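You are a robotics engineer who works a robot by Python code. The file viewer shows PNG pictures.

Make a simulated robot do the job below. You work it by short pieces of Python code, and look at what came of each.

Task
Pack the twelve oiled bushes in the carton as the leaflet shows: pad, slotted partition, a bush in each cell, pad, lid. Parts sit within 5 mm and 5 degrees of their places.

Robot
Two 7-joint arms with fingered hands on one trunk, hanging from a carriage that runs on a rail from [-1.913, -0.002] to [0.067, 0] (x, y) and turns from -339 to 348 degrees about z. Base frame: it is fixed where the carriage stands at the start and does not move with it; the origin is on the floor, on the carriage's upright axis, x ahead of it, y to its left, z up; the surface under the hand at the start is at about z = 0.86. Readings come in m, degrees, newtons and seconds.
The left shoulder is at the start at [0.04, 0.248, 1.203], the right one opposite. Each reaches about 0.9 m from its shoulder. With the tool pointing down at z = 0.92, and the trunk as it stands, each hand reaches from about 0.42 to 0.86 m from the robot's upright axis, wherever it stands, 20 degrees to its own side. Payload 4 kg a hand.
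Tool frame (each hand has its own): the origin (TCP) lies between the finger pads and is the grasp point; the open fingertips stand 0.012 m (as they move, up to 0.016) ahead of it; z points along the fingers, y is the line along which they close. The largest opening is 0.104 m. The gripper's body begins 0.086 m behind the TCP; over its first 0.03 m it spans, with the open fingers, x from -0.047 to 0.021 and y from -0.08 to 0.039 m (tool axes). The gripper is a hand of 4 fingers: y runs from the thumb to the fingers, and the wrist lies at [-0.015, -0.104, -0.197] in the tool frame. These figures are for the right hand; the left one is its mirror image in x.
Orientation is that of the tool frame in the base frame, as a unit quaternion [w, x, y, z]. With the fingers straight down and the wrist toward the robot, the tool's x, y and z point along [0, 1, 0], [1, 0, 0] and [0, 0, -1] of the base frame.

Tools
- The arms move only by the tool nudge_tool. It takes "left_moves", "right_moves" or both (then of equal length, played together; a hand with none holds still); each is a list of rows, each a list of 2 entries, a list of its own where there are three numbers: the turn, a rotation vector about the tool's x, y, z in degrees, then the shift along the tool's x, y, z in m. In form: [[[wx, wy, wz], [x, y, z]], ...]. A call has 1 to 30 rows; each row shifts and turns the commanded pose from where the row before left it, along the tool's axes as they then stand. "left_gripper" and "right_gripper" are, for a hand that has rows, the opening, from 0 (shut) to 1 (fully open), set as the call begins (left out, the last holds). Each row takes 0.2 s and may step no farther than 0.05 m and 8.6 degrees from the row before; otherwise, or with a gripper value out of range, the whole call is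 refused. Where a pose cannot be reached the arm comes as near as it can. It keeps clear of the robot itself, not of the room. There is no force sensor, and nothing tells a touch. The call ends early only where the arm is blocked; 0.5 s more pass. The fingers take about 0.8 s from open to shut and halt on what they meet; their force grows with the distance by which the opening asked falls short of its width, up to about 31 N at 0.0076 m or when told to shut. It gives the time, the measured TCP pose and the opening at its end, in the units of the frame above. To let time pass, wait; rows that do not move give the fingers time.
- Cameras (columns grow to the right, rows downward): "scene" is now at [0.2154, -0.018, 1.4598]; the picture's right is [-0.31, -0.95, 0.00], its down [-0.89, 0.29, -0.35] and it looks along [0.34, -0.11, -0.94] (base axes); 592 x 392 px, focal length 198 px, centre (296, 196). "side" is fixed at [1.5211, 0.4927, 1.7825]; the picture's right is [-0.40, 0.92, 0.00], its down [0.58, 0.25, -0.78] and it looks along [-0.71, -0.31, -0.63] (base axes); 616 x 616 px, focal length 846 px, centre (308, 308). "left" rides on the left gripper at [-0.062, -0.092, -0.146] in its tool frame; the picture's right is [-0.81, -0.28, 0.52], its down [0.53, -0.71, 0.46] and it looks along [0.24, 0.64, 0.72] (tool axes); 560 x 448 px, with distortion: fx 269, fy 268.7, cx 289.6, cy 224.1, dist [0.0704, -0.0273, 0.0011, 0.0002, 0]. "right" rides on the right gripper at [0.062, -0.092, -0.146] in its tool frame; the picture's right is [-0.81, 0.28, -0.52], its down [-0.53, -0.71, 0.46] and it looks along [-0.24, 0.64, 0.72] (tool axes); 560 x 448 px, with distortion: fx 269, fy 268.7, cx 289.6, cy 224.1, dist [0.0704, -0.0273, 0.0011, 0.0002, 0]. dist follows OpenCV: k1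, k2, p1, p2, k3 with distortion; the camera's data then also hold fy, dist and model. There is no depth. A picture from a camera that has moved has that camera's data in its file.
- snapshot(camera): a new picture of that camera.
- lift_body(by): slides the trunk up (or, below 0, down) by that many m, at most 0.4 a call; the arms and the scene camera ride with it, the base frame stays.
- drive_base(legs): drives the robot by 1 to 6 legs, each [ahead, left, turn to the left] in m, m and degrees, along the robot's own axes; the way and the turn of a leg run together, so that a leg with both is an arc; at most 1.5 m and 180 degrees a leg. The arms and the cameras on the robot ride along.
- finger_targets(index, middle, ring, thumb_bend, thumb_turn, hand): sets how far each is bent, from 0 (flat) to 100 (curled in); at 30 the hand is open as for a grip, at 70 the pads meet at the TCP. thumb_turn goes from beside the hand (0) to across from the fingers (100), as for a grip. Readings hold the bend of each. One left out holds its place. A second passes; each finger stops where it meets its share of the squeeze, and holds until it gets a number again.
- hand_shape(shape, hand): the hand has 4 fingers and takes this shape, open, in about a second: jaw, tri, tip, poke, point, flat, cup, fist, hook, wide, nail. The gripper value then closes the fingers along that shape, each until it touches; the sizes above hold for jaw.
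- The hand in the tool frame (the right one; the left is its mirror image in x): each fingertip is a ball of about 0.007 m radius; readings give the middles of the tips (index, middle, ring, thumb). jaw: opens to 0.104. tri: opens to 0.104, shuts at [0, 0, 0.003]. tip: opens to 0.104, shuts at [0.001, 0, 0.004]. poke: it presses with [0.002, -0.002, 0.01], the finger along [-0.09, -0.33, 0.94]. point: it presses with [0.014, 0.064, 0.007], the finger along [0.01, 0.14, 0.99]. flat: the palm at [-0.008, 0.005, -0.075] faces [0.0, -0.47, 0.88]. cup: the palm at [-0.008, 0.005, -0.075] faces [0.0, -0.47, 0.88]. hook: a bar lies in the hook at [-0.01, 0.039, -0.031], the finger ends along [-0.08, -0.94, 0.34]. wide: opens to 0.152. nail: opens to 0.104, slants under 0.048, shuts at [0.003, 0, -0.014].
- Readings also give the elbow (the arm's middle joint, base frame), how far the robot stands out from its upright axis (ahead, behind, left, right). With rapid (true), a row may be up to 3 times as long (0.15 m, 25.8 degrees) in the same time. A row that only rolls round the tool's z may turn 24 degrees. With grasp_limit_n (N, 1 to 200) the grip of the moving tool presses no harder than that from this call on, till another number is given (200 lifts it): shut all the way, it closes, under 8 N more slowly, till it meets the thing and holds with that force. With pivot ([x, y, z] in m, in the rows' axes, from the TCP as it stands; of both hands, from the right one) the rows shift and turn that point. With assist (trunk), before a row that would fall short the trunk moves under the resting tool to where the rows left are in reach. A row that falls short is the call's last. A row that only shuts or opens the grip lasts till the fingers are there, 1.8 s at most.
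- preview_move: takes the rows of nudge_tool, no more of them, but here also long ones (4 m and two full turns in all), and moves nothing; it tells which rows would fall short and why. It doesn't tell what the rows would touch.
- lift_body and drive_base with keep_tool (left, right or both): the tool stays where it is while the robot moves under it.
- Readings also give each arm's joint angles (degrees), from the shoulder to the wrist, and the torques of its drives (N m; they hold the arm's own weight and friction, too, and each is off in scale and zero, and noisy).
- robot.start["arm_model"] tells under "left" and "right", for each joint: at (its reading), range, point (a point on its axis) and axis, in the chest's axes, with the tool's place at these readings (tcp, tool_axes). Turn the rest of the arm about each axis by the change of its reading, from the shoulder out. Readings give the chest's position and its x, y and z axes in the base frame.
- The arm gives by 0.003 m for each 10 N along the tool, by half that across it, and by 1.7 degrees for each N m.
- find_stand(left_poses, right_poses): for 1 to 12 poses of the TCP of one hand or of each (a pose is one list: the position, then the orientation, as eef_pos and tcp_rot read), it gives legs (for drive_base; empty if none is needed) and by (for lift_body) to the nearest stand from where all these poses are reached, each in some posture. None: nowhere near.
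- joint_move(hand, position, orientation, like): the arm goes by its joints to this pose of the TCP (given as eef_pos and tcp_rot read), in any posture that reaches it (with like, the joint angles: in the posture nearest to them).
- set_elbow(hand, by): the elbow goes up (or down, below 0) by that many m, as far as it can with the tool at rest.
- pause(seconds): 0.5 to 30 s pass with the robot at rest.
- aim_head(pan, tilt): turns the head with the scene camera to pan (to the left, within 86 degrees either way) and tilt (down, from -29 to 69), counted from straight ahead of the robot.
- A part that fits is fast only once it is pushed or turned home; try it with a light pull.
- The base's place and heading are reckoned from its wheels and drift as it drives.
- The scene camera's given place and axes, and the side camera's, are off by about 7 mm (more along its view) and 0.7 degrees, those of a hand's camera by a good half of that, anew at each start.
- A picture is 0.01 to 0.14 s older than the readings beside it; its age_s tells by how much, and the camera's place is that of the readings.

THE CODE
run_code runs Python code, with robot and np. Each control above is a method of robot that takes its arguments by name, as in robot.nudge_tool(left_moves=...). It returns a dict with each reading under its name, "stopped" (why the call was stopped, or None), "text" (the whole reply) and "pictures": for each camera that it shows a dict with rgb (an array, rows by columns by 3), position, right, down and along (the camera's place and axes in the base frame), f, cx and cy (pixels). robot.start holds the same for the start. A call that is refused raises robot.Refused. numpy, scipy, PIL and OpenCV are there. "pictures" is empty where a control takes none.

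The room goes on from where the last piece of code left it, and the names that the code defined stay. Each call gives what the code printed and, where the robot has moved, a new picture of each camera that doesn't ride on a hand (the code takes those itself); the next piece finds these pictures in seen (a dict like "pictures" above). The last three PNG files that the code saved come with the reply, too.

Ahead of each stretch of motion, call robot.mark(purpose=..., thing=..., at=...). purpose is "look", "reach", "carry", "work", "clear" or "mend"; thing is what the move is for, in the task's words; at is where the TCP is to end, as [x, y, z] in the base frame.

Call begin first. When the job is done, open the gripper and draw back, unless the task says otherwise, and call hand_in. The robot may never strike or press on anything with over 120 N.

Request:
begin()

```text
The code runs in /workdir/runs/start0.
time: 0.0
left_eef_pos: [0.4177, 0.3835, 1.1275]
left_tcp_rot: [0.0, 0.707, 0.707, 0.0]
left_gripper_width: 0.1036
left_shape: jaw
left_bend: [30.0, 30.0, 30.0, 30.0, 97.0]
left_fingertips: [[-0.0059, 0.0579, 0.0028], [0.0114, 0.0594, 0.0042], [0.0275, 0.0598, -0.0007], [0.0, -0.0592, 0.0017]]
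left_joint angles: [2.2, 74.3, 28.1, 131.5, 75.3, -92.8, 32.8]
left_joint torques: [6.26, 11.39, 6.76, -1.14, -0.18, 0.42, 0.02]
left_elbow: [0.0715, 0.5646, 1.1285]
right_eef_pos: [0.636, -0.0249, 1.1992]
right_tcp_rot: [-0.001, 0.708, 0.706, -0.001]
right_gripper_width: 0.1036
right_shape: jaw
right_bend: [30.0, 30.0, 30.0, 30.0, 97.0]
right_fingertips: [[0.0057, 0.0581, 0.003], [-0.0104, 0.0595, 0.0032], [-0.0281, 0.0599, 0.0001], [0.0003, -0.0593, 0.0011]]
right_joint angles: [102.0, 17.8, -76.5, 77.2, -114.3, 89.7, -123.4]
right_joint torques: [20.58, 1.23, 8.34, -0.86, -0.5, -0.1, 0.17]
right_elbow: [0.3479, -0.3187, 1.2757]
trunk travel left (down, up): [-0.325, 0.438]
robot x, y, heading: [-0.0022, -0.0027, -0.1]
stands out: [0.712, 0.094, 0.642, 0.395]
chest position: [-0.0003, -0.0002, 1.2034]
chest axes: [[1.0, 0.0, 0.0], [0.0, 1.0, 0.0], [0.0, 0.0, 1.0]]
head pan, tilt: [-18.0, 69.2]
at 0 s; pictures: scene, side
```

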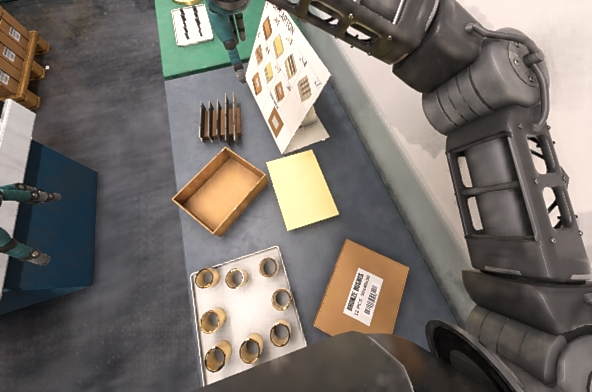

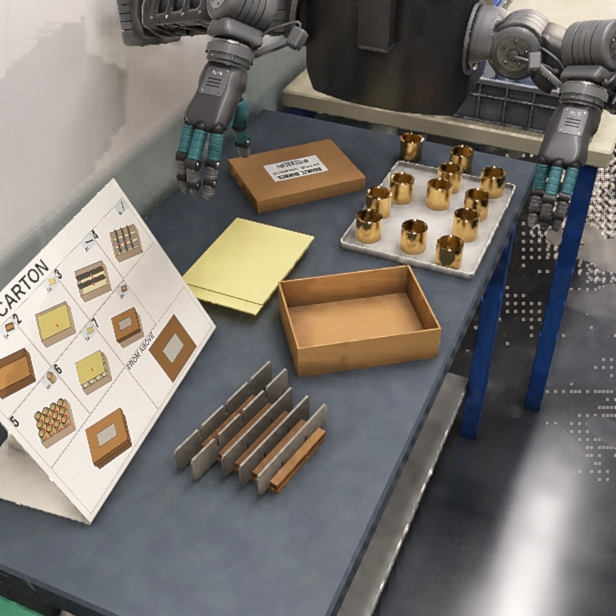

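```python
import numpy as np, cv2, json
from PIL import Image
print(robot.start.keys())
P = robot.start['pictures']
for k,v in P.items():
    print(k, {a:(b if a!='rgb' else b.shape) for a,b in v.items()})
print(robot.start['arm_model'])
def save(img,name,scale=1,box=None):
    im=img
    if box is not None:
        x0,y0,x1,y1=box; im=im[y0:y1,x0:x1]
    if scale!=1:
        im=cv2.resize(im,None,fx=scale,fy=scale,interpolation=cv2.INTER_CUBIC)
    Image.fromarray(im).save(name)
save(P['side']['rgb'],'a.png',4,(0,170,230,530))
r=robot.snapshot(camera='right'); l=robot.snapshot(camera='left')
print(r.keys())
save(r['pictures']['right']['rgb'],'r.png',2)
save(l['pictures']['left']['rgb'],'l.png',2)
```

```text
dict_keys(['stopped', 'text', 'time', 'left_eef_pos', 'left_tcp_rot', 'left_gripper_width', 'left_shape', 'left_bend', 'left_fingertips', 'left_joint angles', 'left_joint torques', 'left_elbow', 'right_eef_pos', 'right_tcp_rot', 'right_gripper_width', 'right_shape', 'right_bend', 'right_fingertips', 'right_joint angles', 'right_joint torques', 'right_elbow', 'trunk travel left (down, up)', 'robot x, y, heading', 'stands out', 'chest position', 'chest axes', 'head pan, tilt', 'pictures', 'arm_model'])
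scene {'position': array([ 0.2154, -0.018 ,  1.4598]), 'right': array([-0.3082, -0.9513,  0.    ]), 'down': array([-0.8896,  0.2882, -0.3543]), 'along': array([ 0.3371, -0.1092, -0.9351]), 'f': 198.4, 'cx': 296.0, 'cy': 196.0, 'age_s': 0.017, 'rgb': (392, 592, 3)}
right {'position': array([0.5426, 0.0359, 1.3443]), 'right': array([ 0.2765, -0.8106,  0.5163]), 'down': array([-0.7137, -0.5329, -0.4545]), 'along': array([ 0.6436, -0.2429, -0.7258]), 'f': 269.0, 'cx': 289.6, 'cy': 224.1, 'fy': 268.7, 'dist': array([ 0.0704, -0.0273,  0.0011,  0.0002,  0.    ]), 'model': 'radial', 'age_s': 0.044, 'rgb': (448, 560, 3)}
left {'position': array([0.3257, 0.3204, 1.2744]), 'right': array([-0.2748, -0.8105, -0.5172]), 'down': array([-0.7139,  0.5323, -0.4549]), 'along': array([ 0.6441,  0.2443, -0.7249]), 'f': 269.0, 'cx': 289.6, 'cy': 224.1, 'fy': 268.7, 'dist': array([ 0.0704, -0.0273,  0.0011,  0.0002,  0.    ]), 'model': 'radial', 'age_s': 0.034, 'rgb': (448, 560, 3)}
side {'position': array([1.5211, 0.4927, 1.7825]), 'right': array([-0.3982,  0.9173,  0.    ]), 'down': array([ 0.5764,  0.2502, -0.7779]), 'along': array([-0.7136, -0.3097, -0.6284]), 'f': 846.2, 'cx': 308.0, 'cy': 308.0, 'age_s': 0.033, 'rgb': (616, 616, 3)}
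{'left': {'at': [2.19, 74.27, 28.12, 131.47, 75.29, -92.81, 32.84], 'range': [[-66.0, 170.0], [-23.0, 147.0], [-147.0, 147.0], [2.0, 144.0], [-164.0, 164.0], [-115.0, 115.0], [-172.0, 172.0]], 'point': [[0.04, 0.1765, 0.0], [0.04, 0.2483, 0.0], [0.041, 0.342, -0.0263], [0.0699, 0.5645, -0.0729], [0.1598, 0.5284, -0.008], [0.313, 0.3989, 0.1221], [0.3461, 0.3989, 0.0782]], 'axis': [[0.0, -1.0, 0.0], [0.9993, 0.0, 0.0381], [-0.0103, -0.9626, 0.2709], [0.5033, -0.2391, -0.8304], [-0.6406, 0.5416, -0.5443], [-0.4331, -0.8402, -0.3263], [-0.6018, 0.0001, 0.7986]], 'slides': [False, False, False, False, False, False, False], 'tcp': [0.4174, 0.3839, -0.0751], 'tool_axes': [[0.0, 1.0, -0.0001], [1.0, 0.0, 0.0], [0.0, -0.0001, -1.0]]}, 'right': {'at': [102.03, 17.79, -76.46, 77.22, -114.26, 89.73, -123.37], 'range': [[-66.0, 170.0], [-23.0, 147.0], [-147.0, 147.0], [2.0, 144.0], [-164.0, 164.0], [-115.0, 115.0], [-172.0, 172.0]], 'point': [[0.04, -0.1765, 0.0], [0.04, -0.2483, 0.0], [0.1306, -0.278, 0.0193], [0.3496, -0.3189, 0.0734], [0.4256, -0.2405, 0.1142], [0.5312, -0.0408, 0.1925], [0.5643, -0.0408, 0.1486]], 'axis': [[0.0, -1.0, 0.0], [0.2084, 0.0, -0.978], [0.9313, -0.3056, 0.1985], [-0.2726, -0.2229, 0.936], [0.4417, 0.8352, 0.3276], [-0.6673, 0.5499, -0.5023], [0.6017, 0.0006, -0.7987]], 'slides': [False, False, False, False, False, False, False], 'tcp': [0.6356, -0.0257, -0.0048], 'tool_axes': [[-0.0004, 1.0, 0.0004], [1.0, 0.0004, -0.0001], [-0.0001, 0.0004, -1.0]]}}
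dict_keys(['stopped', 'text', 'taken', 'pictures'])
at 0 s; pictures: a.png, r.png, l.png
```

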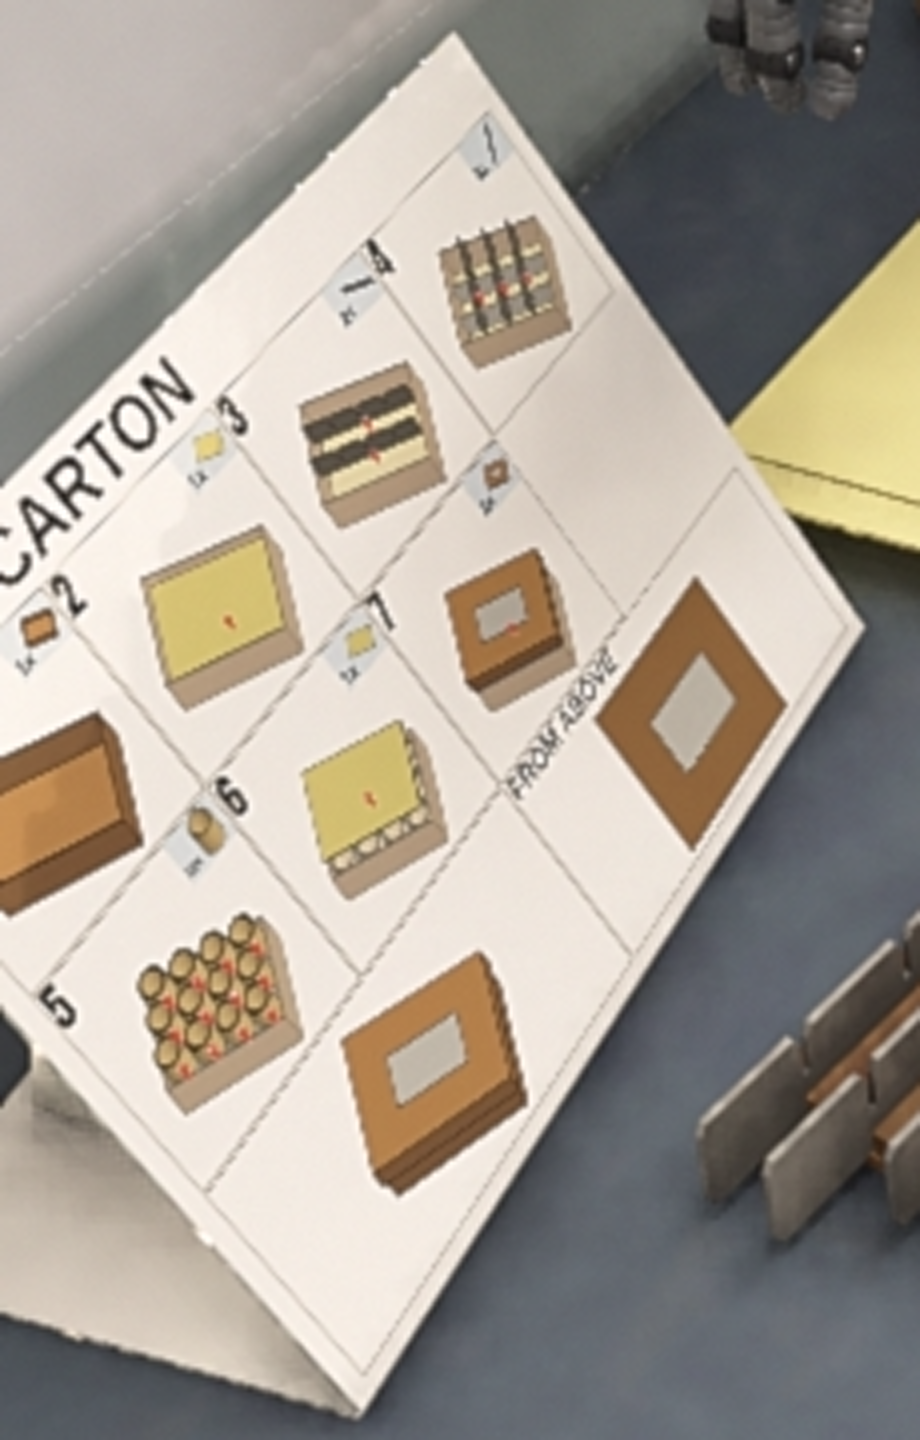

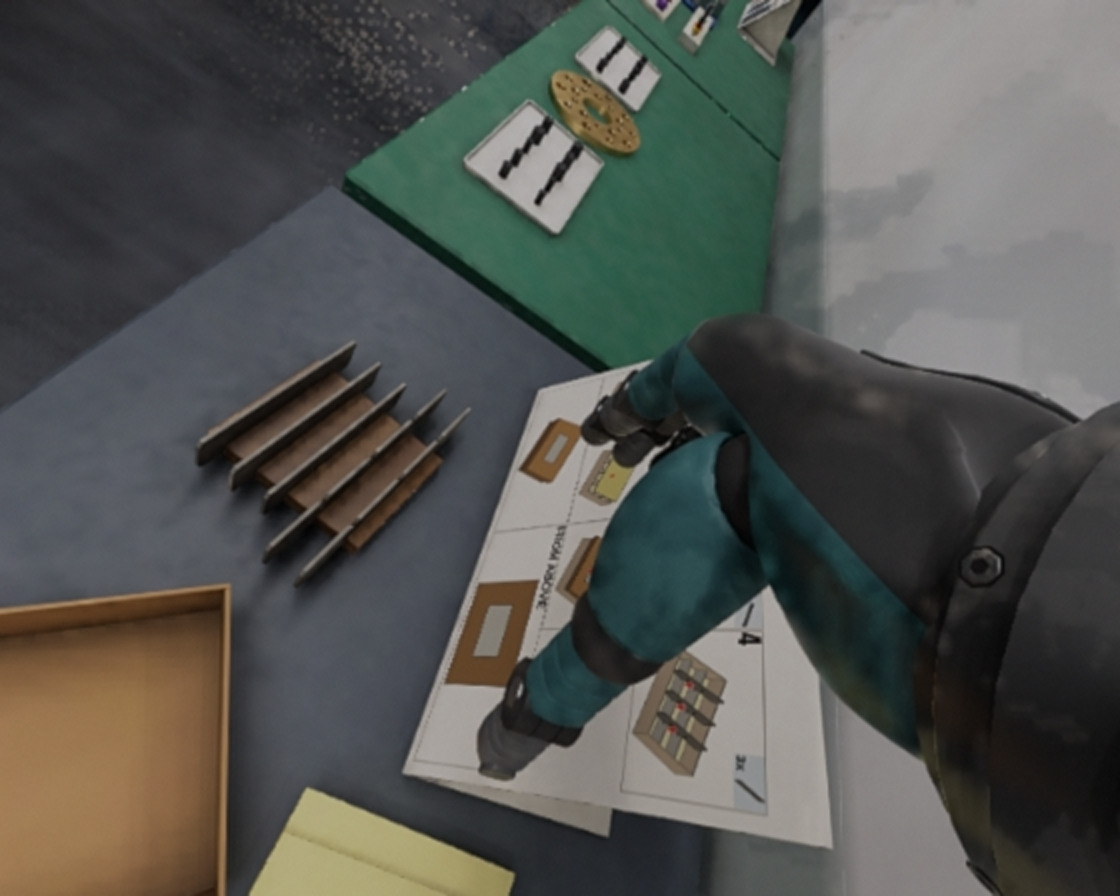

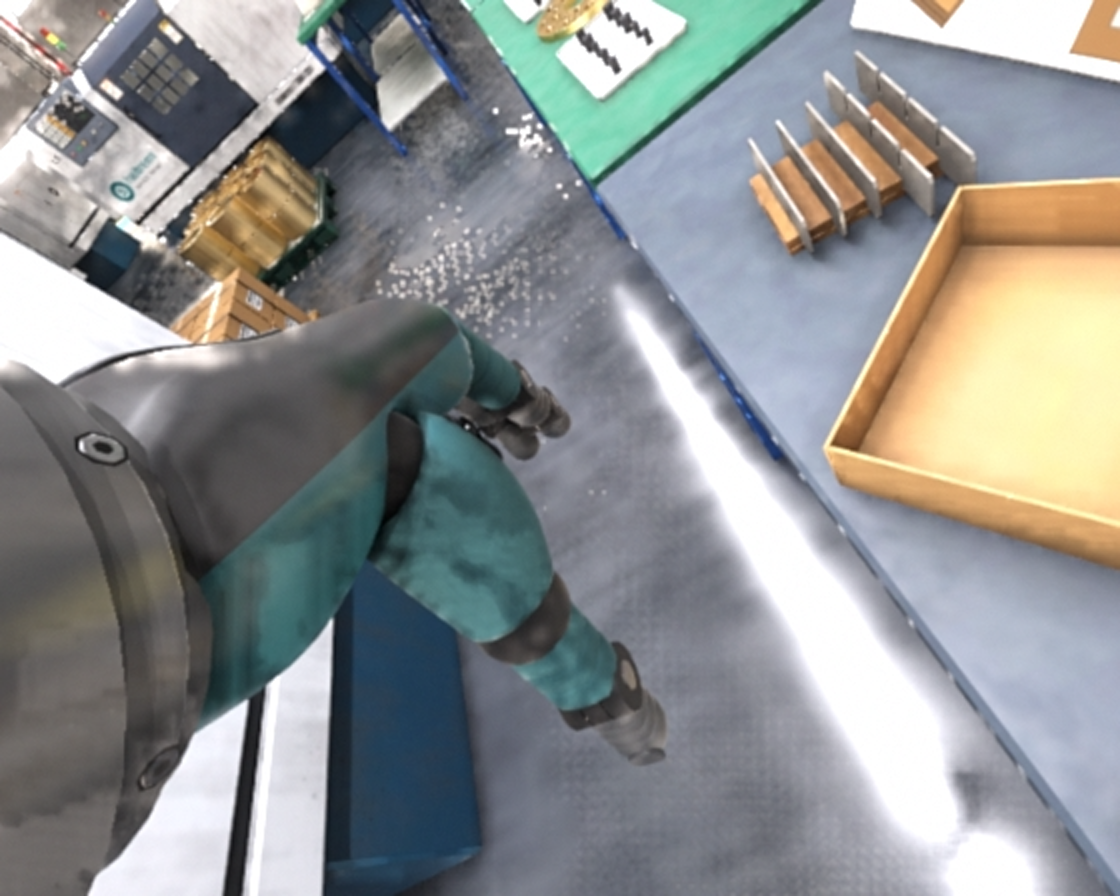

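```python
save(P['side']['rgb'],'a.png',4,(160,200,460,510))
save(P['side']['rgb'],'b.png',4,(210,110,540,290))
save(P['scene']['rgb'],'c.png',4,(160,70,430,392))
```

```text
at 0 s; pictures: a.png, b.png, c.png
```

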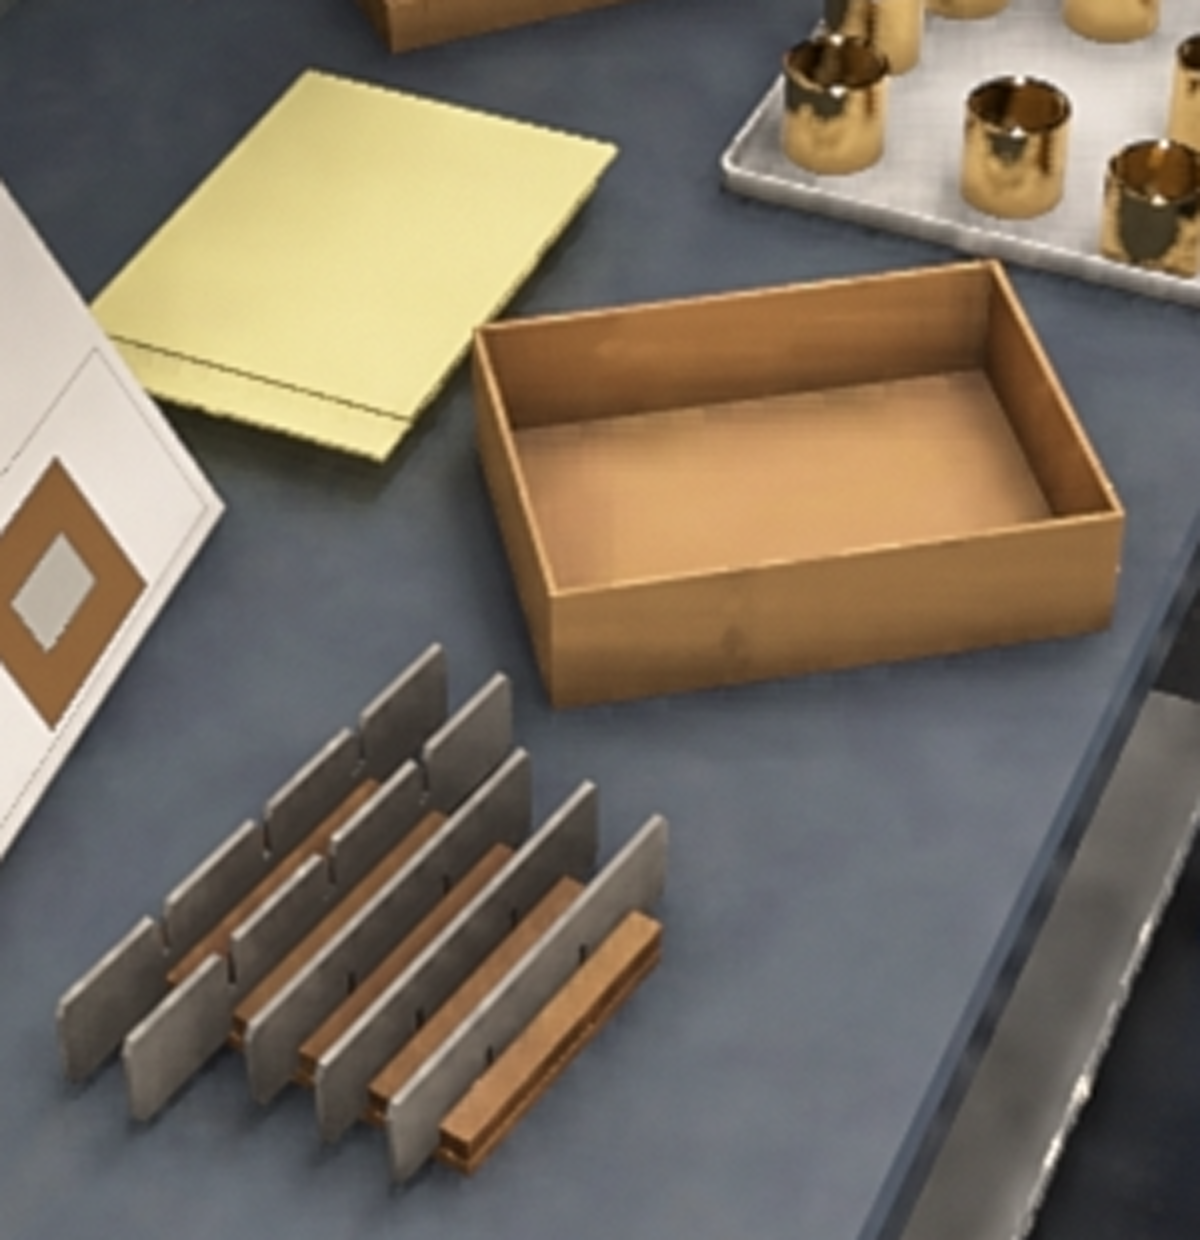

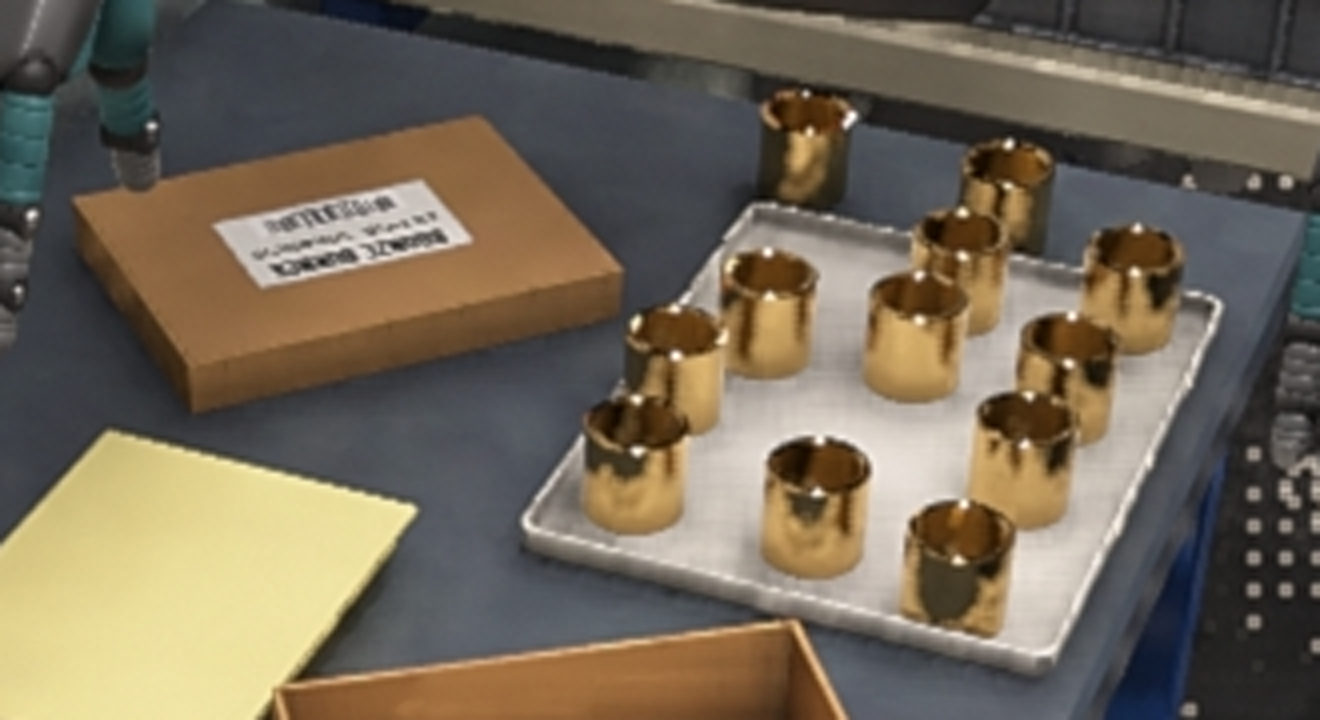

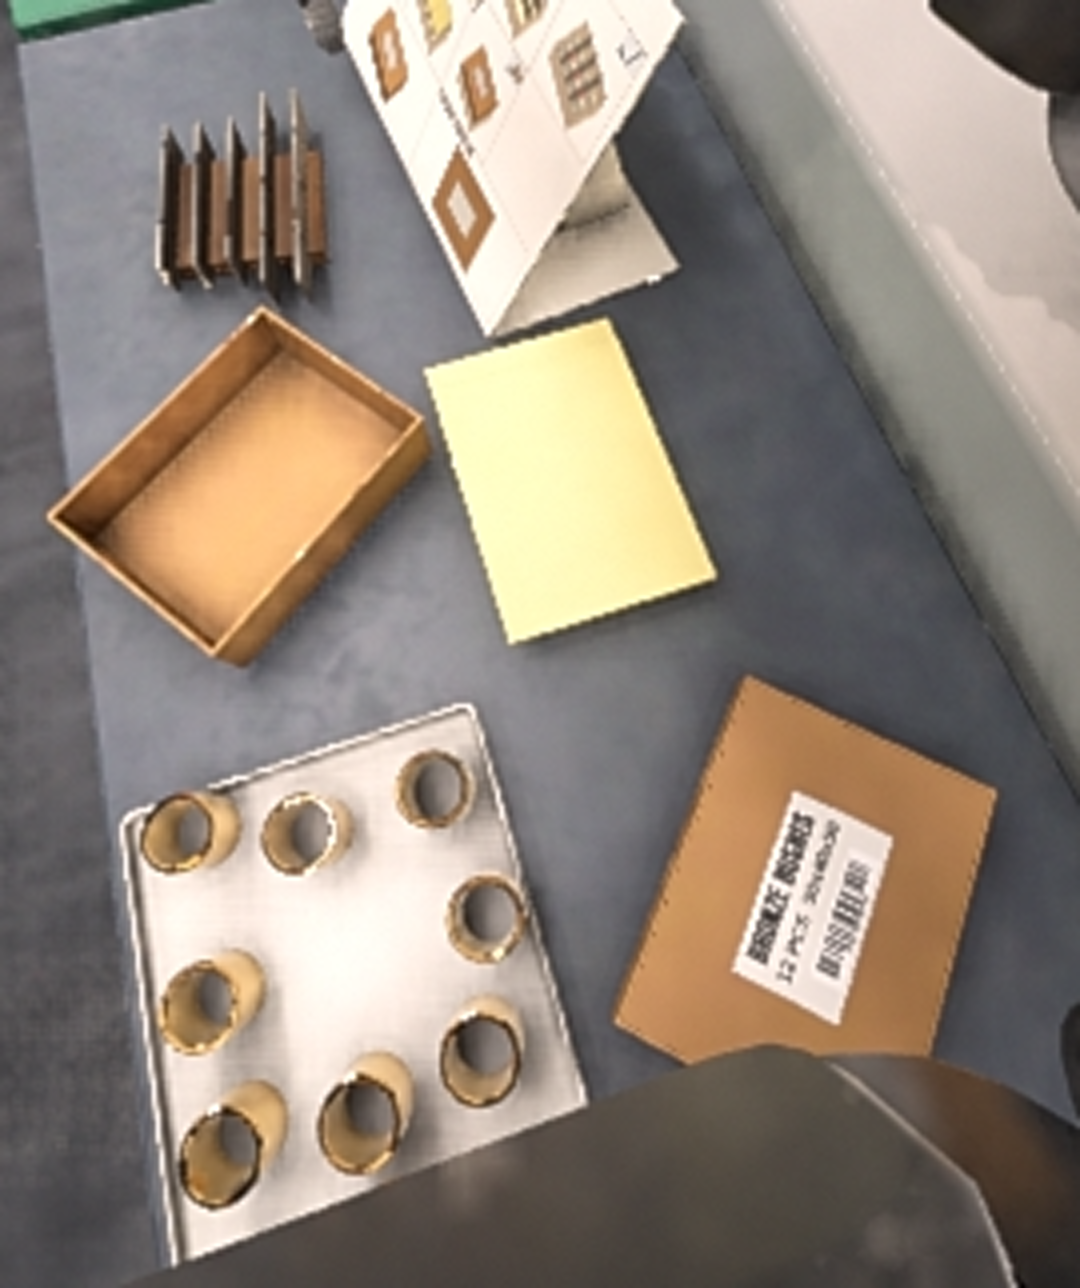

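```python
from scipy.spatial.transform import Rotation as Rot
from scipy.optimize import least_squares
def camR(c): 
    R=np.array([c['right'],c['down'],c['along']],float)
    U,_,Vt=np.linalg.svd(R); return U@Vt   # world->cam
def camK(c): return np.array([[c['f'],0,c['cx']],[0,c.get('fy',c['f']),c['cy']],[0,0,1.]])
def camD(c): return np.array(c['dist'],float) if 'dist' in c else np.zeros(5)
def proj(c,X):
    X=np.atleast_2d(np.array(X,float)); Y=(X-c['position'])@camR(c).T
    x=Y[:,0]/Y[:,2]; y=Y[:,1]/Y[:,2]; k1,k2,p1,p2,k3=camD(c); r2=x*x+y*y
    d=1+k1*r2+k2*r2*r2+k3*r2**3
    xd=x*d+2*p1*x*y+p2*(r2+2*x*x); yd=y*d+p1*(r2+2*y*y)+2*p2*x*y
    return np.c_[c['f']*xd+c['cx'],c.get('fy',c['f'])*yd+c['cy']]
def ray(c,uv):
    uv=np.array(uv,float).reshape(-1,1,2)
    n=cv2.undistortPointsIter(uv,camK(c),camD(c),None,None,(cv2.TERM_CRITERIA_COUNT|cv2.TERM_CRITERIA_EPS,50,1e-9)).reshape(-1,2)
    d=np.c_[n,np.ones(len(n))]@camR(c); return d/np.linalg.norm(d,axis=1)[:,None]
def onz(c,uv,z):
    d=ray(c,uv); t=(z-c['position'][2])/d[:,2]; return c['position']+d*t[:,None]
def tri(obs):
    A=np.zeros((3,3)); b=np.zeros(3)
    for c,uv in obs:
        d=ray(c,uv)[0]; M=np.eye(3)-np.outer(d,d); A+=M; b+=M@c['position']
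    X=np.linalg.solve(A,b)
    return X,[np.round(proj(c,X)[0]-uv,1) for c,uv in obs]
np.set_printoptions(precision=4,suppress=True,linewidth=160)
S0=P['scene'];D0=P['side'];R0=r['pictures']['right'];L0=l['pictures']['left']
def z(x0,y0,s): return lambda u,v:(x0+(u+.5)/s-.5,y0+(v+.5)/s-.5)
a=z(160,200,4);b=z(210,110,4);c=z(160,70,4);h=z(0,0,2)
pts={
'cartonA(far)':[(D0,a(553,596)),(S0,c(262,309)),(R0,h(228,586)),(L0,h(960,186))],
'cartonB(left)':[(D0,a(1122,514)),(S0,c(49,516)),(L0,h(826,447))],
'cartonC(near)':[(D0,a(996,261)),(S0,c(213,657))],
'cartonD(right)':[(D0,a(474,328)),(S0,c(425,417))],
'cartonA bottom':[(D0,a(555,707))],
'pad top near left':[(D0,a(619,149)),(S0,c(509,641))],
'pad top near right':[(D0,a(307,70)),(S0,c(717,576))],
'pad low far left':[(D0,a(382,461)),(S0,c(426,371)),(R0,h(309,789))],
'lid1':[(D0,b(190,368)),(S0,c(747,676))],
'lid2':[(D0,b(73,200)),(S0,c(998,791))],
'lid3':[(D0,b(623,269)),(S0,c(613,1023))],
'tray1':[(D0,b(523,520)),(S0,c(471,705))],
'tray2':[(D0,b(1052,663)),(S0,c(122,820))],
'leaflet low':[(D0,a(225,507)),(S0,c(490,335)),(R0,h(403,772))],
'leaflet top':[(D0,(113.5,178)),(S0,c(685,18)),(R0,h(832,847))],
'b1':[(D0,b(636,420)),(S0,c(433,789))],
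'b2':[(D0,b(818,463)),(S0,c(299,833))],
'b3':[(D0,b(960,530)),(S0,c(176,833))],
'b4':[(D0,b(676,330)),(S0,c(486,918))],
'b5':[(D0,b(1025,417)),(S0,c(198,1006))],
'b6':[(D0,b(769,271)),(S0,c(481,1058))],
'b7':[(D0,b(918,294)),(S0,c(359,1124))],
'b8':[(D0,b(1068,336)),(S0,c(220,1157))],
}
for k,o in pts.items():
    if len(o)>1: print(k,*tri(o))
    else: print(k,onz(o[0][0],o[0][1],0.86))
```

```text
cartonA(far) [0.645  0.0892 0.9215] [array([-3.9,  1.2]), array([-2.2, -0.9]), array([-3.3,  1.1]), array([3.9, 0.7])]
cartonB(left) [0.514  0.2731 0.9218] [array([-4.9,  1.6]), array([-3.9,  0.5]), array([3. , 1.5])]
cartonC(near) [0.3716 0.1743 0.9223] [array([-4.6,  0.7]), array([-2.7,  1.8])]
cartonD(right) [ 0.5021 -0.0107  0.9239] [array([-3.4, -0.6]), array([-1.6,  1.2])]
cartonA bottom [[0.637  0.0924 0.86  ]]
pad top near left [ 0.3249 -0.0209  0.9011] [array([-3.6, -0.4]), array([-1.9,  1.5])]
pad top near right [ 0.3241 -0.1801  0.9039] [array([-2.1, -0.7]), array([-1.2,  0.9])]
pad low far left [ 0.5642 -0.0247  0.8916] [array([-3.6,  0.4]), array([-1. , -0.3]), array([-3.9,  3.3])]
lid1 [ 0.2514 -0.1731  0.899 ] [array([-2.5, -0.8]), array([-1.5,  1.1])]
lid2 [ 0.1316 -0.2997  0.9039] [array([-2., -1.]), array([-1.5,  0.9])]
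lid3 [ 0.0831 -0.0117  0.9001] [array([-3.9,  0.2]), array([-2.4,  2.5])]
tray1 [0.2928 0.0181 0.8849] [array([-3.8, -0.1]), array([-2. ,  1.6])]
tray2 [0.2933 0.2713 0.873 ] [array([-5.2,  1.6]), array([-3.4,  2.4])]
leaflet low [ 0.5942 -0.0845  0.8704] [array([-3.9,  0.1]), array([-1.6,  0. ]), array([-2. ,  3.4])]
leaflet top [ 0.6072 -0.2289  1.1254] [array([-1.2,  1.2]), array([-1. , -1.5]), array([-0. ,  6.2])]
b1 [0.2446 0.0544 0.9204] [array([-4. ,  0.2]), array([-2.4,  2. ])]
b2 [0.245  0.1431 0.9184] [array([-4.6,  0.9]), array([-3. ,  2.4])]
b3 [0.2693 0.2181 0.916 ] [array([-4.6,  1.3]), array([-3.2,  2.4])]
b4 [0.1629 0.0439 0.921 ] [array([-4.4,  0.4]), array([-2.8,  2.6])]
b5 [0.1697 0.2203 0.9171] [array([-4.7,  1.7]), array([-3.6,  3.3])]
b6 [0.0942 0.0676 0.9217] [array([-4.7,  0.9]), array([-3.2,  3.4])]
b7 [0.0842 0.1422 0.9194] [array([-4.6,  1.5]), array([-3.4,  3.8])]
b8 [0.0926 0.2205 0.9177] [array([-4.7,  2. ]), array([-3.9,  4.2])]
at 0 s; pictures: none, as the robot has not moved
```

```python
def Rq(q): return Rot.from_quat([q[1],q[2],q[3],q[0]]).as_matrix()
def qR(R):
    q=Rot.from_matrix(R).as_quat(); return [q[3],q[0],q[1],q[2]]
def pose(st,hand): return np.array(st[hand+'_eef_pos'],float),Rq(st[hand+'_tcp_rot'])
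def tips(st,hand):
    p,R=pose(st,hand); return p+np.array(st[hand+'_fingertips'])@R.T
def crop(c,box,s,pts=None,lines=None,rad=None,gamma=1.0,grid=False):
    x0,y0,x1,y1=box
    im=c['rgb'][max(y0,0):y1,max(x0,0):x1]; x0=max(x0,0); y0=max(y0,0)
    im=cv2.resize(im,None,fx=s,fy=s,interpolation=cv2.INTER_CUBIC)
    if gamma!=1: im=(255*(im/255.)**gamma).astype(np.uint8)
    im=np.ascontiguousarray(im)
    T=lambda uv:(int(round(((uv[0]-x0+.5)*s-.5)*16)),int(round(((uv[1]-y0+.5)*s-.5)*16)))
    if pts is not None:
        for X in np.atleast_2d(pts):
            uv=proj(c,X)[0]
            dep=(X-c['position'])@np.array(c['along'])
            if dep<=0 or np.abs(uv).max()>3000: continue
            cv2.circle(im,T(uv),24,(255,0,0),-1,cv2.LINE_AA,4)
            if rad: cv2.circle(im,T(uv),int(rad/dep*c['f']*s*16),(255,0,0),1,cv2.LINE_AA,4)
    if lines is not None:
        for A,B in lines:
            X=np.linspace(A,B,12)
            if (((X-c['position'])@np.array(c['along']))<0.02).any(): continue
            uv=proj(c,X)
            if np.abs(uv).max()>3000: continue
            for i in range(11): cv2.line(im,T(uv[i]),T(uv[i+1]),(0,255,255),1,cv2.LINE_AA,4)
    return im
def mont(ims,name,cols=None):
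    cols=cols or len(ims); rows=[]
    for i in range(0,len(ims),cols):
        g=ims[i:i+cols]; H=max(m.shape[0] for m in g)
        rows.append(np.hstack([np.pad(m,((0,H-m.shape[0]),(0,4),(0,0))) for m in g]))
    W=max(m.shape[1] for m in rows)
    Image.fromarray(np.vstack([np.pad(m,((0,4),(0,W-m.shape[1]),(0,0))) for m in rows])).save(name)
st=robot.start
T=np.vstack([tips(st,'left'),tips(st,'right')])
mont([crop(D0,(165,120,265,210),7,T,rad=.007,gamma=.7),crop(D0,(510,160,600,250),7,T,rad=.007,gamma=.7),crop(S0,(0,175,100,275),7,T,rad=.007,gamma=.7),crop(S0,(200,20,290,110),7,T,rad=.007,gamma=.7)],'a.png',2)
mont([crop(R0,(220,160,360,400),4,T,rad=.007,gamma=.7),crop(L0,(220,160,360,400),4,T,rad=.007,gamma=.7)],'b.png')
```

```text
at 0 s; pictures: a.png, b.png
```

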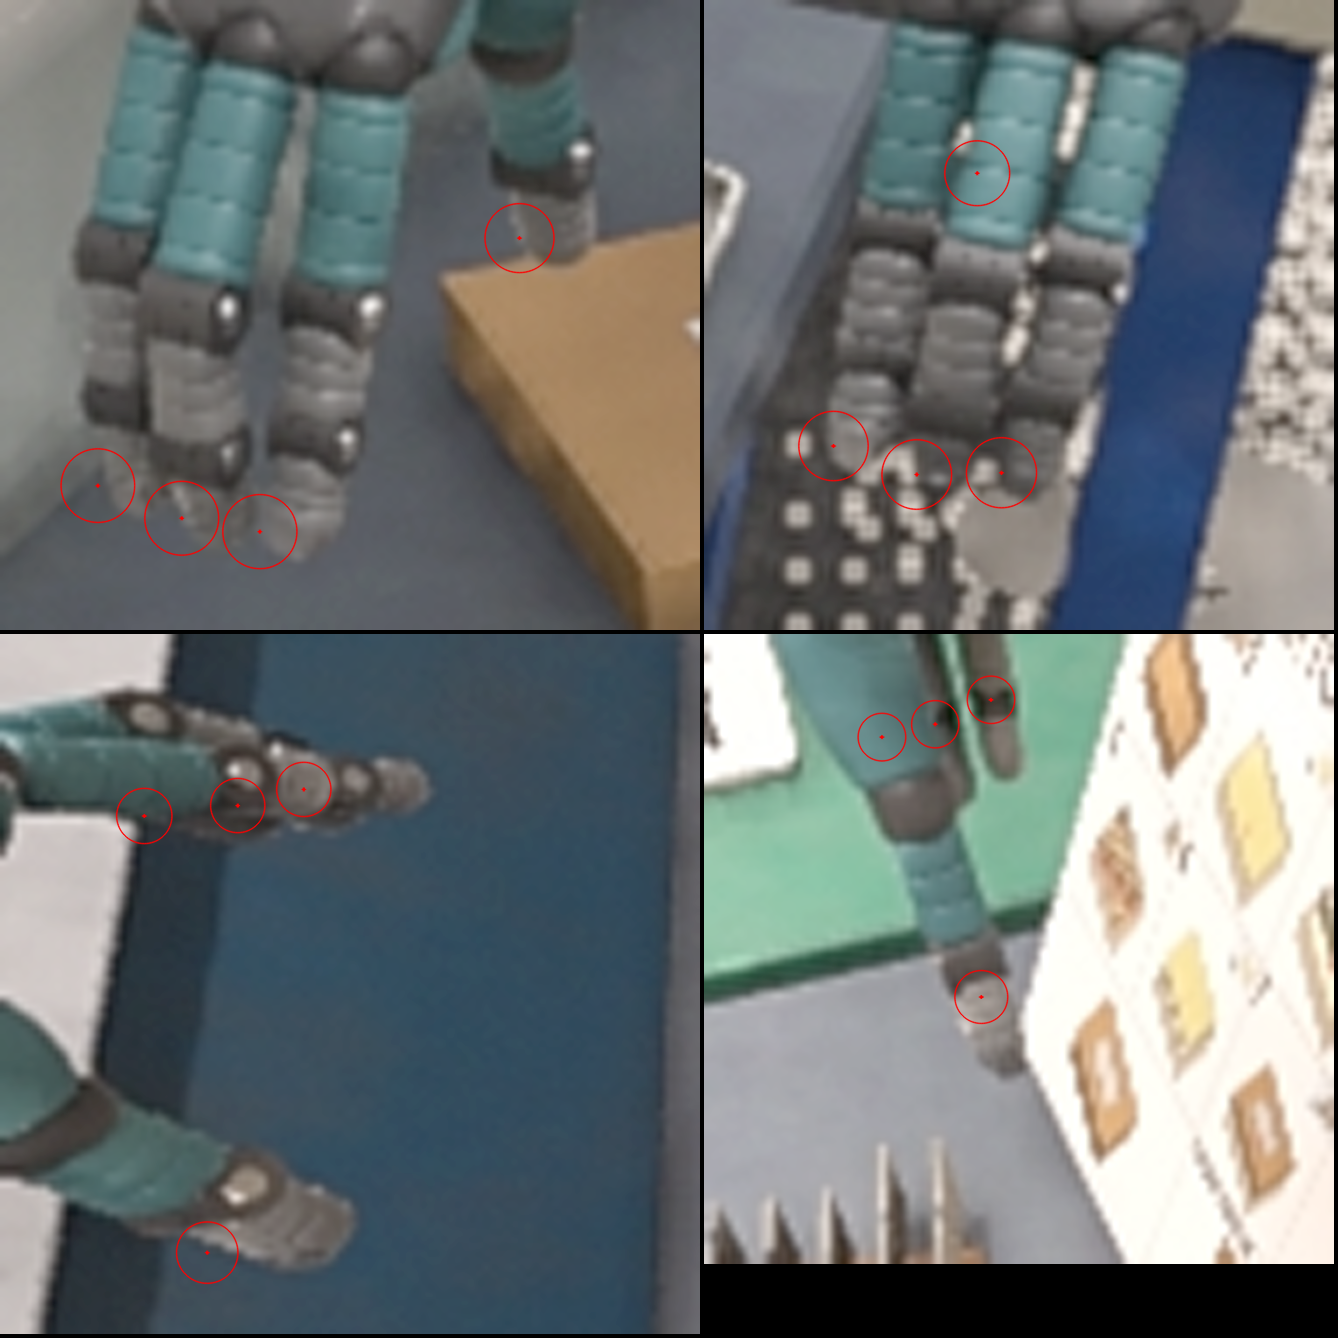

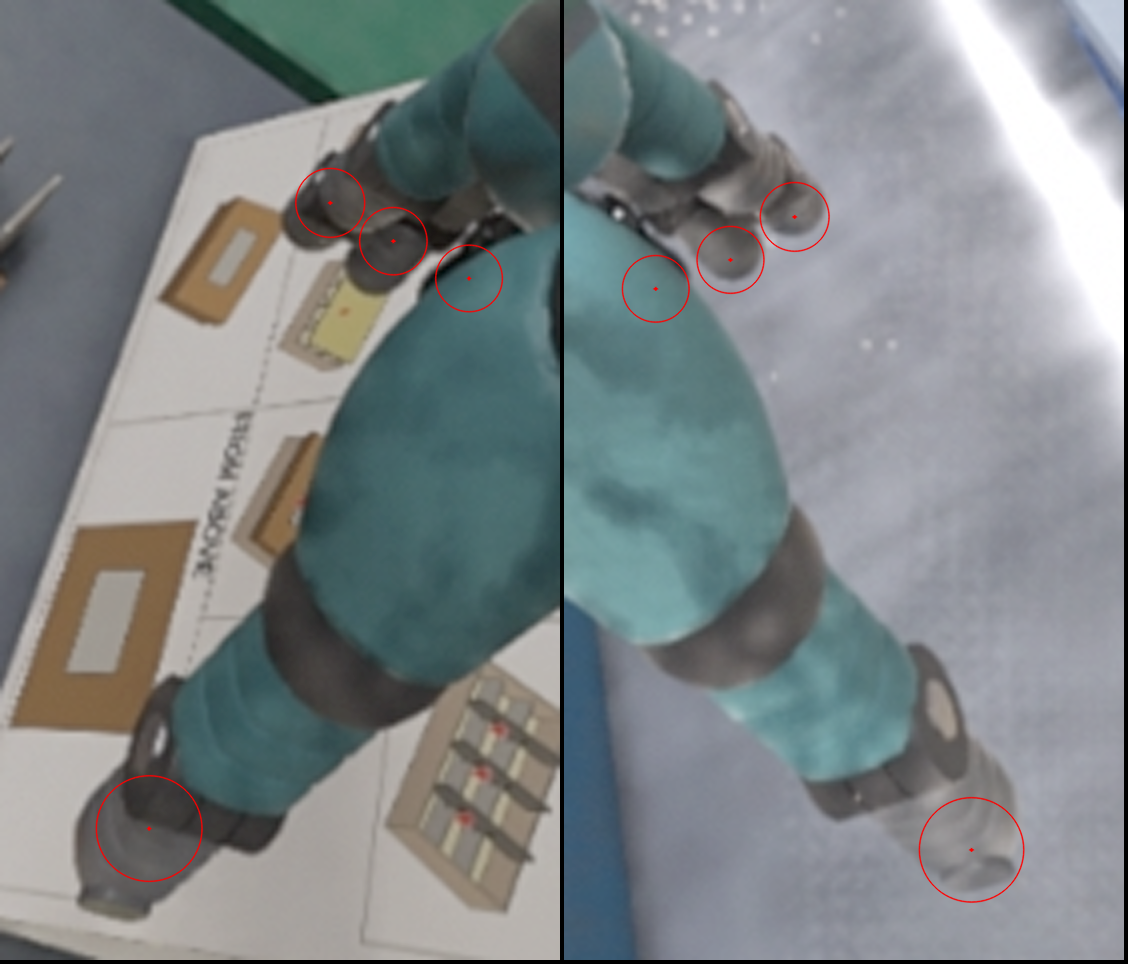

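```python
CAL={k:np.zeros(6) for k in ['scene','side','left','right']}
S0['name']='scene';D0['name']='side';R0['name']='right';L0['name']='left'
def cc(c,cal=None):
    d=(cal or CAL)[c['name']]; R=camR(c)
    R2=Rot.from_rotvec(d[3:]).as_matrix()@R
    o=dict(c); o['position']=np.array(c['position'])+d[:3]@R; o['right'],o['down'],o['along']=R2
    return o
SIG={'scene':np.r_[.007,.007,.014,[np.radians(.7)]*3],'side':np.r_[.007,.007,.014,[np.radians(.7)]*3],'left':np.r_[.004,.004,.007,[np.radians(.45)]*3],'right':np.r_[.004,.004,.007,[np.radians(.45)]*3]}
tl,tr=tips(st,'left'),tips(st,'right')
z1=z(165,120,7);z2=z(510,160,7);z3=z(0,175,7);z4=z(200,20,7);z5=z(220,160,4)
KNOWN=[(D0,tr[0],z1(297,522),1),(D0,tr[1],z1(215,510),1.5),(D0,tr[3],z1(556,228),1),(D0,tl[0],z2(158,440),1),(D0,tl[2],z2(326,466),1),
(S0,tl[2],z3(402,151),1),(S0,tl[3],z3(320,596),1.2),(S0,tr[2],z4(299,123),1),(S0,tr[3],z4(294,416),1.2),
(R0,tr[0],z5(315,217),1.5),(R0,tr[1],z5(380,260),1.5),(R0,tr[3],z5(127,860),3),(L0,tl[0],z5(229,205),1.5),(L0,tl[1],z5(166,248),1.5),(L0,tl[3],z5(406,840),3)]
pts['leaflet far low']=[(D0,(90,524)),(R0,h(538,389)),(L0,h(850,28))]
pts['tableFarLeft']=[(R0,h(333,186)),(S0,c(19,42))]
pts['gtray1']=[(R0,h(557,236)),(L0,h(687,25)),(S0,(213.5,39))]
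def BA(pts,known,names=('scene','side','left','right')):
    keys=[k for k in pts if len(pts[k])>1]
    X0=np.array([tri([(cc(c_),uv) for c_,uv in pts[k]])[0] for k in keys])
    x0=np.r_[np.concatenate([CAL[n] for n in names]),X0.ravel()]
    def f(x):
        cal=dict(CAL); cal.update({n:x[6*i:6*i+6] for i,n in enumerate(names)}); X=x[6*len(names):].reshape(-1,3)
        cache={}
        def C(c_):
            if id(c_) not in cache: cache[id(c_)]=cc(c_,cal)
            return cache[id(c_)]
        res=[cal[n]/SIG[n] for n in names]
        for k,Xi in zip(keys,X):
            for c_,uv in pts[k]: res.append((proj(C(c_),Xi)[0]-uv)/0.5)
        for c_,Xi,uv,s in known: res.append((proj(C(c_),Xi)[0]-uv)/s)
        return np.concatenate(res)
    o=least_squares(f,x0,loss='soft_l1',f_scale=2,x_scale=0.01)
    for i,n in enumerate(names): CAL[n]=o.x[6*i:6*i+6]; print(n,CAL[n][:3]*1000,np.degrees(CAL[n][3:]))
    return o
o=BA(pts,KNOWN)
XP={}
for k,ob in pts.items():
    if len(ob)>1: XP[k],e=tri([(cc(c_),uv) for c_,uv in ob]); print(k,XP[k],e)
for c_,Xi,uv,s in KNOWN: print(c_['name'],np.round(proj(cc(c_),Xi)[0]-uv,1))
```

```text
scene [  1.7484   2.6306 -17.1705] [-0.3092  0.4849 -0.1527]
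side [-0.7134  4.288  -5.8851] [-0.0875  0.2571  0.2642]
left [-0.0158  4.1993  0.1309] [-0.5892 -0.0355  0.1833]
right [ 4.2203 -4.3959 -5.3204] [ 0.0454  0.3848 -0.1834]
cartonA(far) [0.6487 0.0908 0.9241] [array([ 0.2, -0.1]), array([ 0.1, -0.2]), array([-0. , -0.2]), array([0.2, 0.3])]
cartonB(left) [0.5161 0.2753 0.9257] [array([-0., -0.]), array([0., 0.]), array([-0.1,  0. ])]
cartonC(near) [0.3743 0.1763 0.9251] [array([ 0.2, -0. ]), array([ 0.1, -0.1])]
cartonD(right) [ 0.5088 -0.0104  0.9247] [array([-0.5, -0.1]), array([-0.2,  0.2])]
pad top near left [ 0.3266 -0.0223  0.8994] [array([-0.1, -0. ]), array([-0.1,  0.1])]
pad top near right [ 0.3254 -0.1855  0.8994] [array([0.2, 0.1]), array([ 0.1, -0.1])]
pad low far left [ 0.5685 -0.0238  0.8927] [array([ 0.2, -0.1]), array([ 0.3, -0.1]), array([-0.5, -0.4])]
lid1 [ 0.2503 -0.179   0.8934] [array([0., 0.]), array([ 0., -0.])]
lid2 [ 0.1252 -0.3112  0.8945] [array([0., 0.]), array([ 0., -0.])]
lid3 [ 0.0783 -0.0146  0.8972] [array([ 0.2, -0. ]), array([ 0.1, -0.1])]
tray1 [0.2937 0.0173 0.8836] [array([0.1, 0. ]), array([ 0., -0.])]
tray2 [0.2944 0.2733 0.8773] [array([-0.1,  0. ]), array([-0.,  0.])]
leaflet low [ 0.599  -0.0845  0.8708] [array([-0.7, -0.2]), array([-0.5,  0.3]), array([0.6, 0.2])]
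leaflet top [ 0.6134 -0.2341  1.1268] [array([-0.5, -0.1]), array([-0.5,  0.3]), array([0.8, 0.8])]
b1 [0.2442 0.0538 0.9197] [array([ 0.1, -0. ]), array([ 0.1, -0.1])]
b2 [0.2449 0.1437 0.9199] [array([ 0., -0.]), array([ 0., -0.])]
b3 [0.2698 0.2196 0.9192] [array([ 0.3, -0.1]), array([ 0.2, -0.2])]
b4 [0.1602 0.0425 0.9197] [array([-0.2,  0. ]), array([-0.1,  0.1])]
b5 [0.1684 0.221  0.9205] [array([ 0.2, -0.1]), array([ 0.1, -0.1])]
b6 [0.0904 0.0662 0.9212] [array([-0.3,  0.1]), array([-0.2,  0.2])]
b7 [0.0812 0.1417 0.9212] [array([-0.,  0.]), array([-0.,  0.])]
b8 [0.0904 0.2205 0.9214] [array([ 0.1, -0. ]), array([ 0., -0.])]
leaflet far low [ 1.0154 -0.0428  0.8662] [array([0.2, 0.2]), array([0. , 0.3]), array([-0.3, -0.2])]
tableFarLeft [1.095  0.2812 0.877 ] [array([-0.3, -0.4]), array([0.3, 0.1])]
gtray1 [1.3086 0.041  0.8703] [array([-0.5, -0.1]), array([-0., -0.]), array([ 0.2, -0.2])]
side [ 0.1 -0.4]
side [ 0.8 -0.7]
side [0.1 0.2]
side [-0.3  0.4]
side [-0.4  0.6]
scene [-20.4   4.5]
scene [ 0.6 -0.7]
scene [ 1.2 -0.5]
scene [ 0.9 -1.5]
right [0.1 1.7]
right [-0.6  0.1]
right [ 1.1 -5.1]
left [0.2 0.4]
left [-0.2  0.5]
left [-0.2 -2. ]
at 0 s; pictures: none, as the robot has not moved
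```

```python
KNOWN[5]=(S0,tl[0],z3(402,151),1)
o=BA(pts,KNOWN)
for k,ob in pts.items():
    if len(ob)>1: XP[k],e=tri([(cc(c_),uv) for c_,uv in ob]); print(k,XP[k])
mont([crop(R0,(90,160,250,300),8,gamma=.7)],'a.png')
mont([crop(L0,(365,15,505,135),9)],'b.png')
mont([crop(D0,(165,350,340,505),8,gamma=.8)],'c.png')
```

```text
scene [  0.4602   1.8747 -16.4414] [-0.2715  0.3352 -0.1536]
side [-0.0201  3.6858 -5.6623] [-0.0581  0.3051  0.214 ]
left [-0.3581  3.9786  0.1054] [-0.5519 -0.148   0.1725]
right [ 4.0089 -4.7073 -4.7704] [ 0.1561  0.3301 -0.1354]
cartonA(far) [0.6486 0.0901 0.9237]
cartonB(left) [0.5162 0.2747 0.9251]
cartonC(near) [0.3748 0.1757 0.9248]
cartonD(right) [ 0.5089 -0.0109  0.9246]
pad top near left [ 0.327  -0.0226  0.8992]
pad top near right [ 0.3257 -0.1859  0.8993]
pad low far left [ 0.5685 -0.0244  0.8925]
lid1 [ 0.2507 -0.1794  0.8933]
lid2 [ 0.1253 -0.3117  0.8943]
lid3 [ 0.0788 -0.0149  0.8969]
tray1 [0.2942 0.0169 0.8834]
tray2 [0.295  0.2727 0.8769]
leaflet low [ 0.5989 -0.0851  0.8706]
leaflet top [ 0.6134 -0.2341  1.1269]
b1 [0.2447 0.0535 0.9195]
b2 [0.2455 0.1433 0.9196]
b3 [0.2704 0.2191 0.9189]
b4 [0.1609 0.0422 0.9195]
b5 [0.1692 0.2206 0.9202]
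b6 [0.0911 0.066  0.921 ]
b7 [0.082  0.1414 0.9209]
b8 [0.0913 0.2202 0.9211]
leaflet far low [ 1.015  -0.0438  0.8656]
tableFarLeft [1.0957 0.2802 0.8749]
gtray1 [1.3088 0.0397 0.8688]
at 0 s; pictures: a.png, b.png, c.png
```

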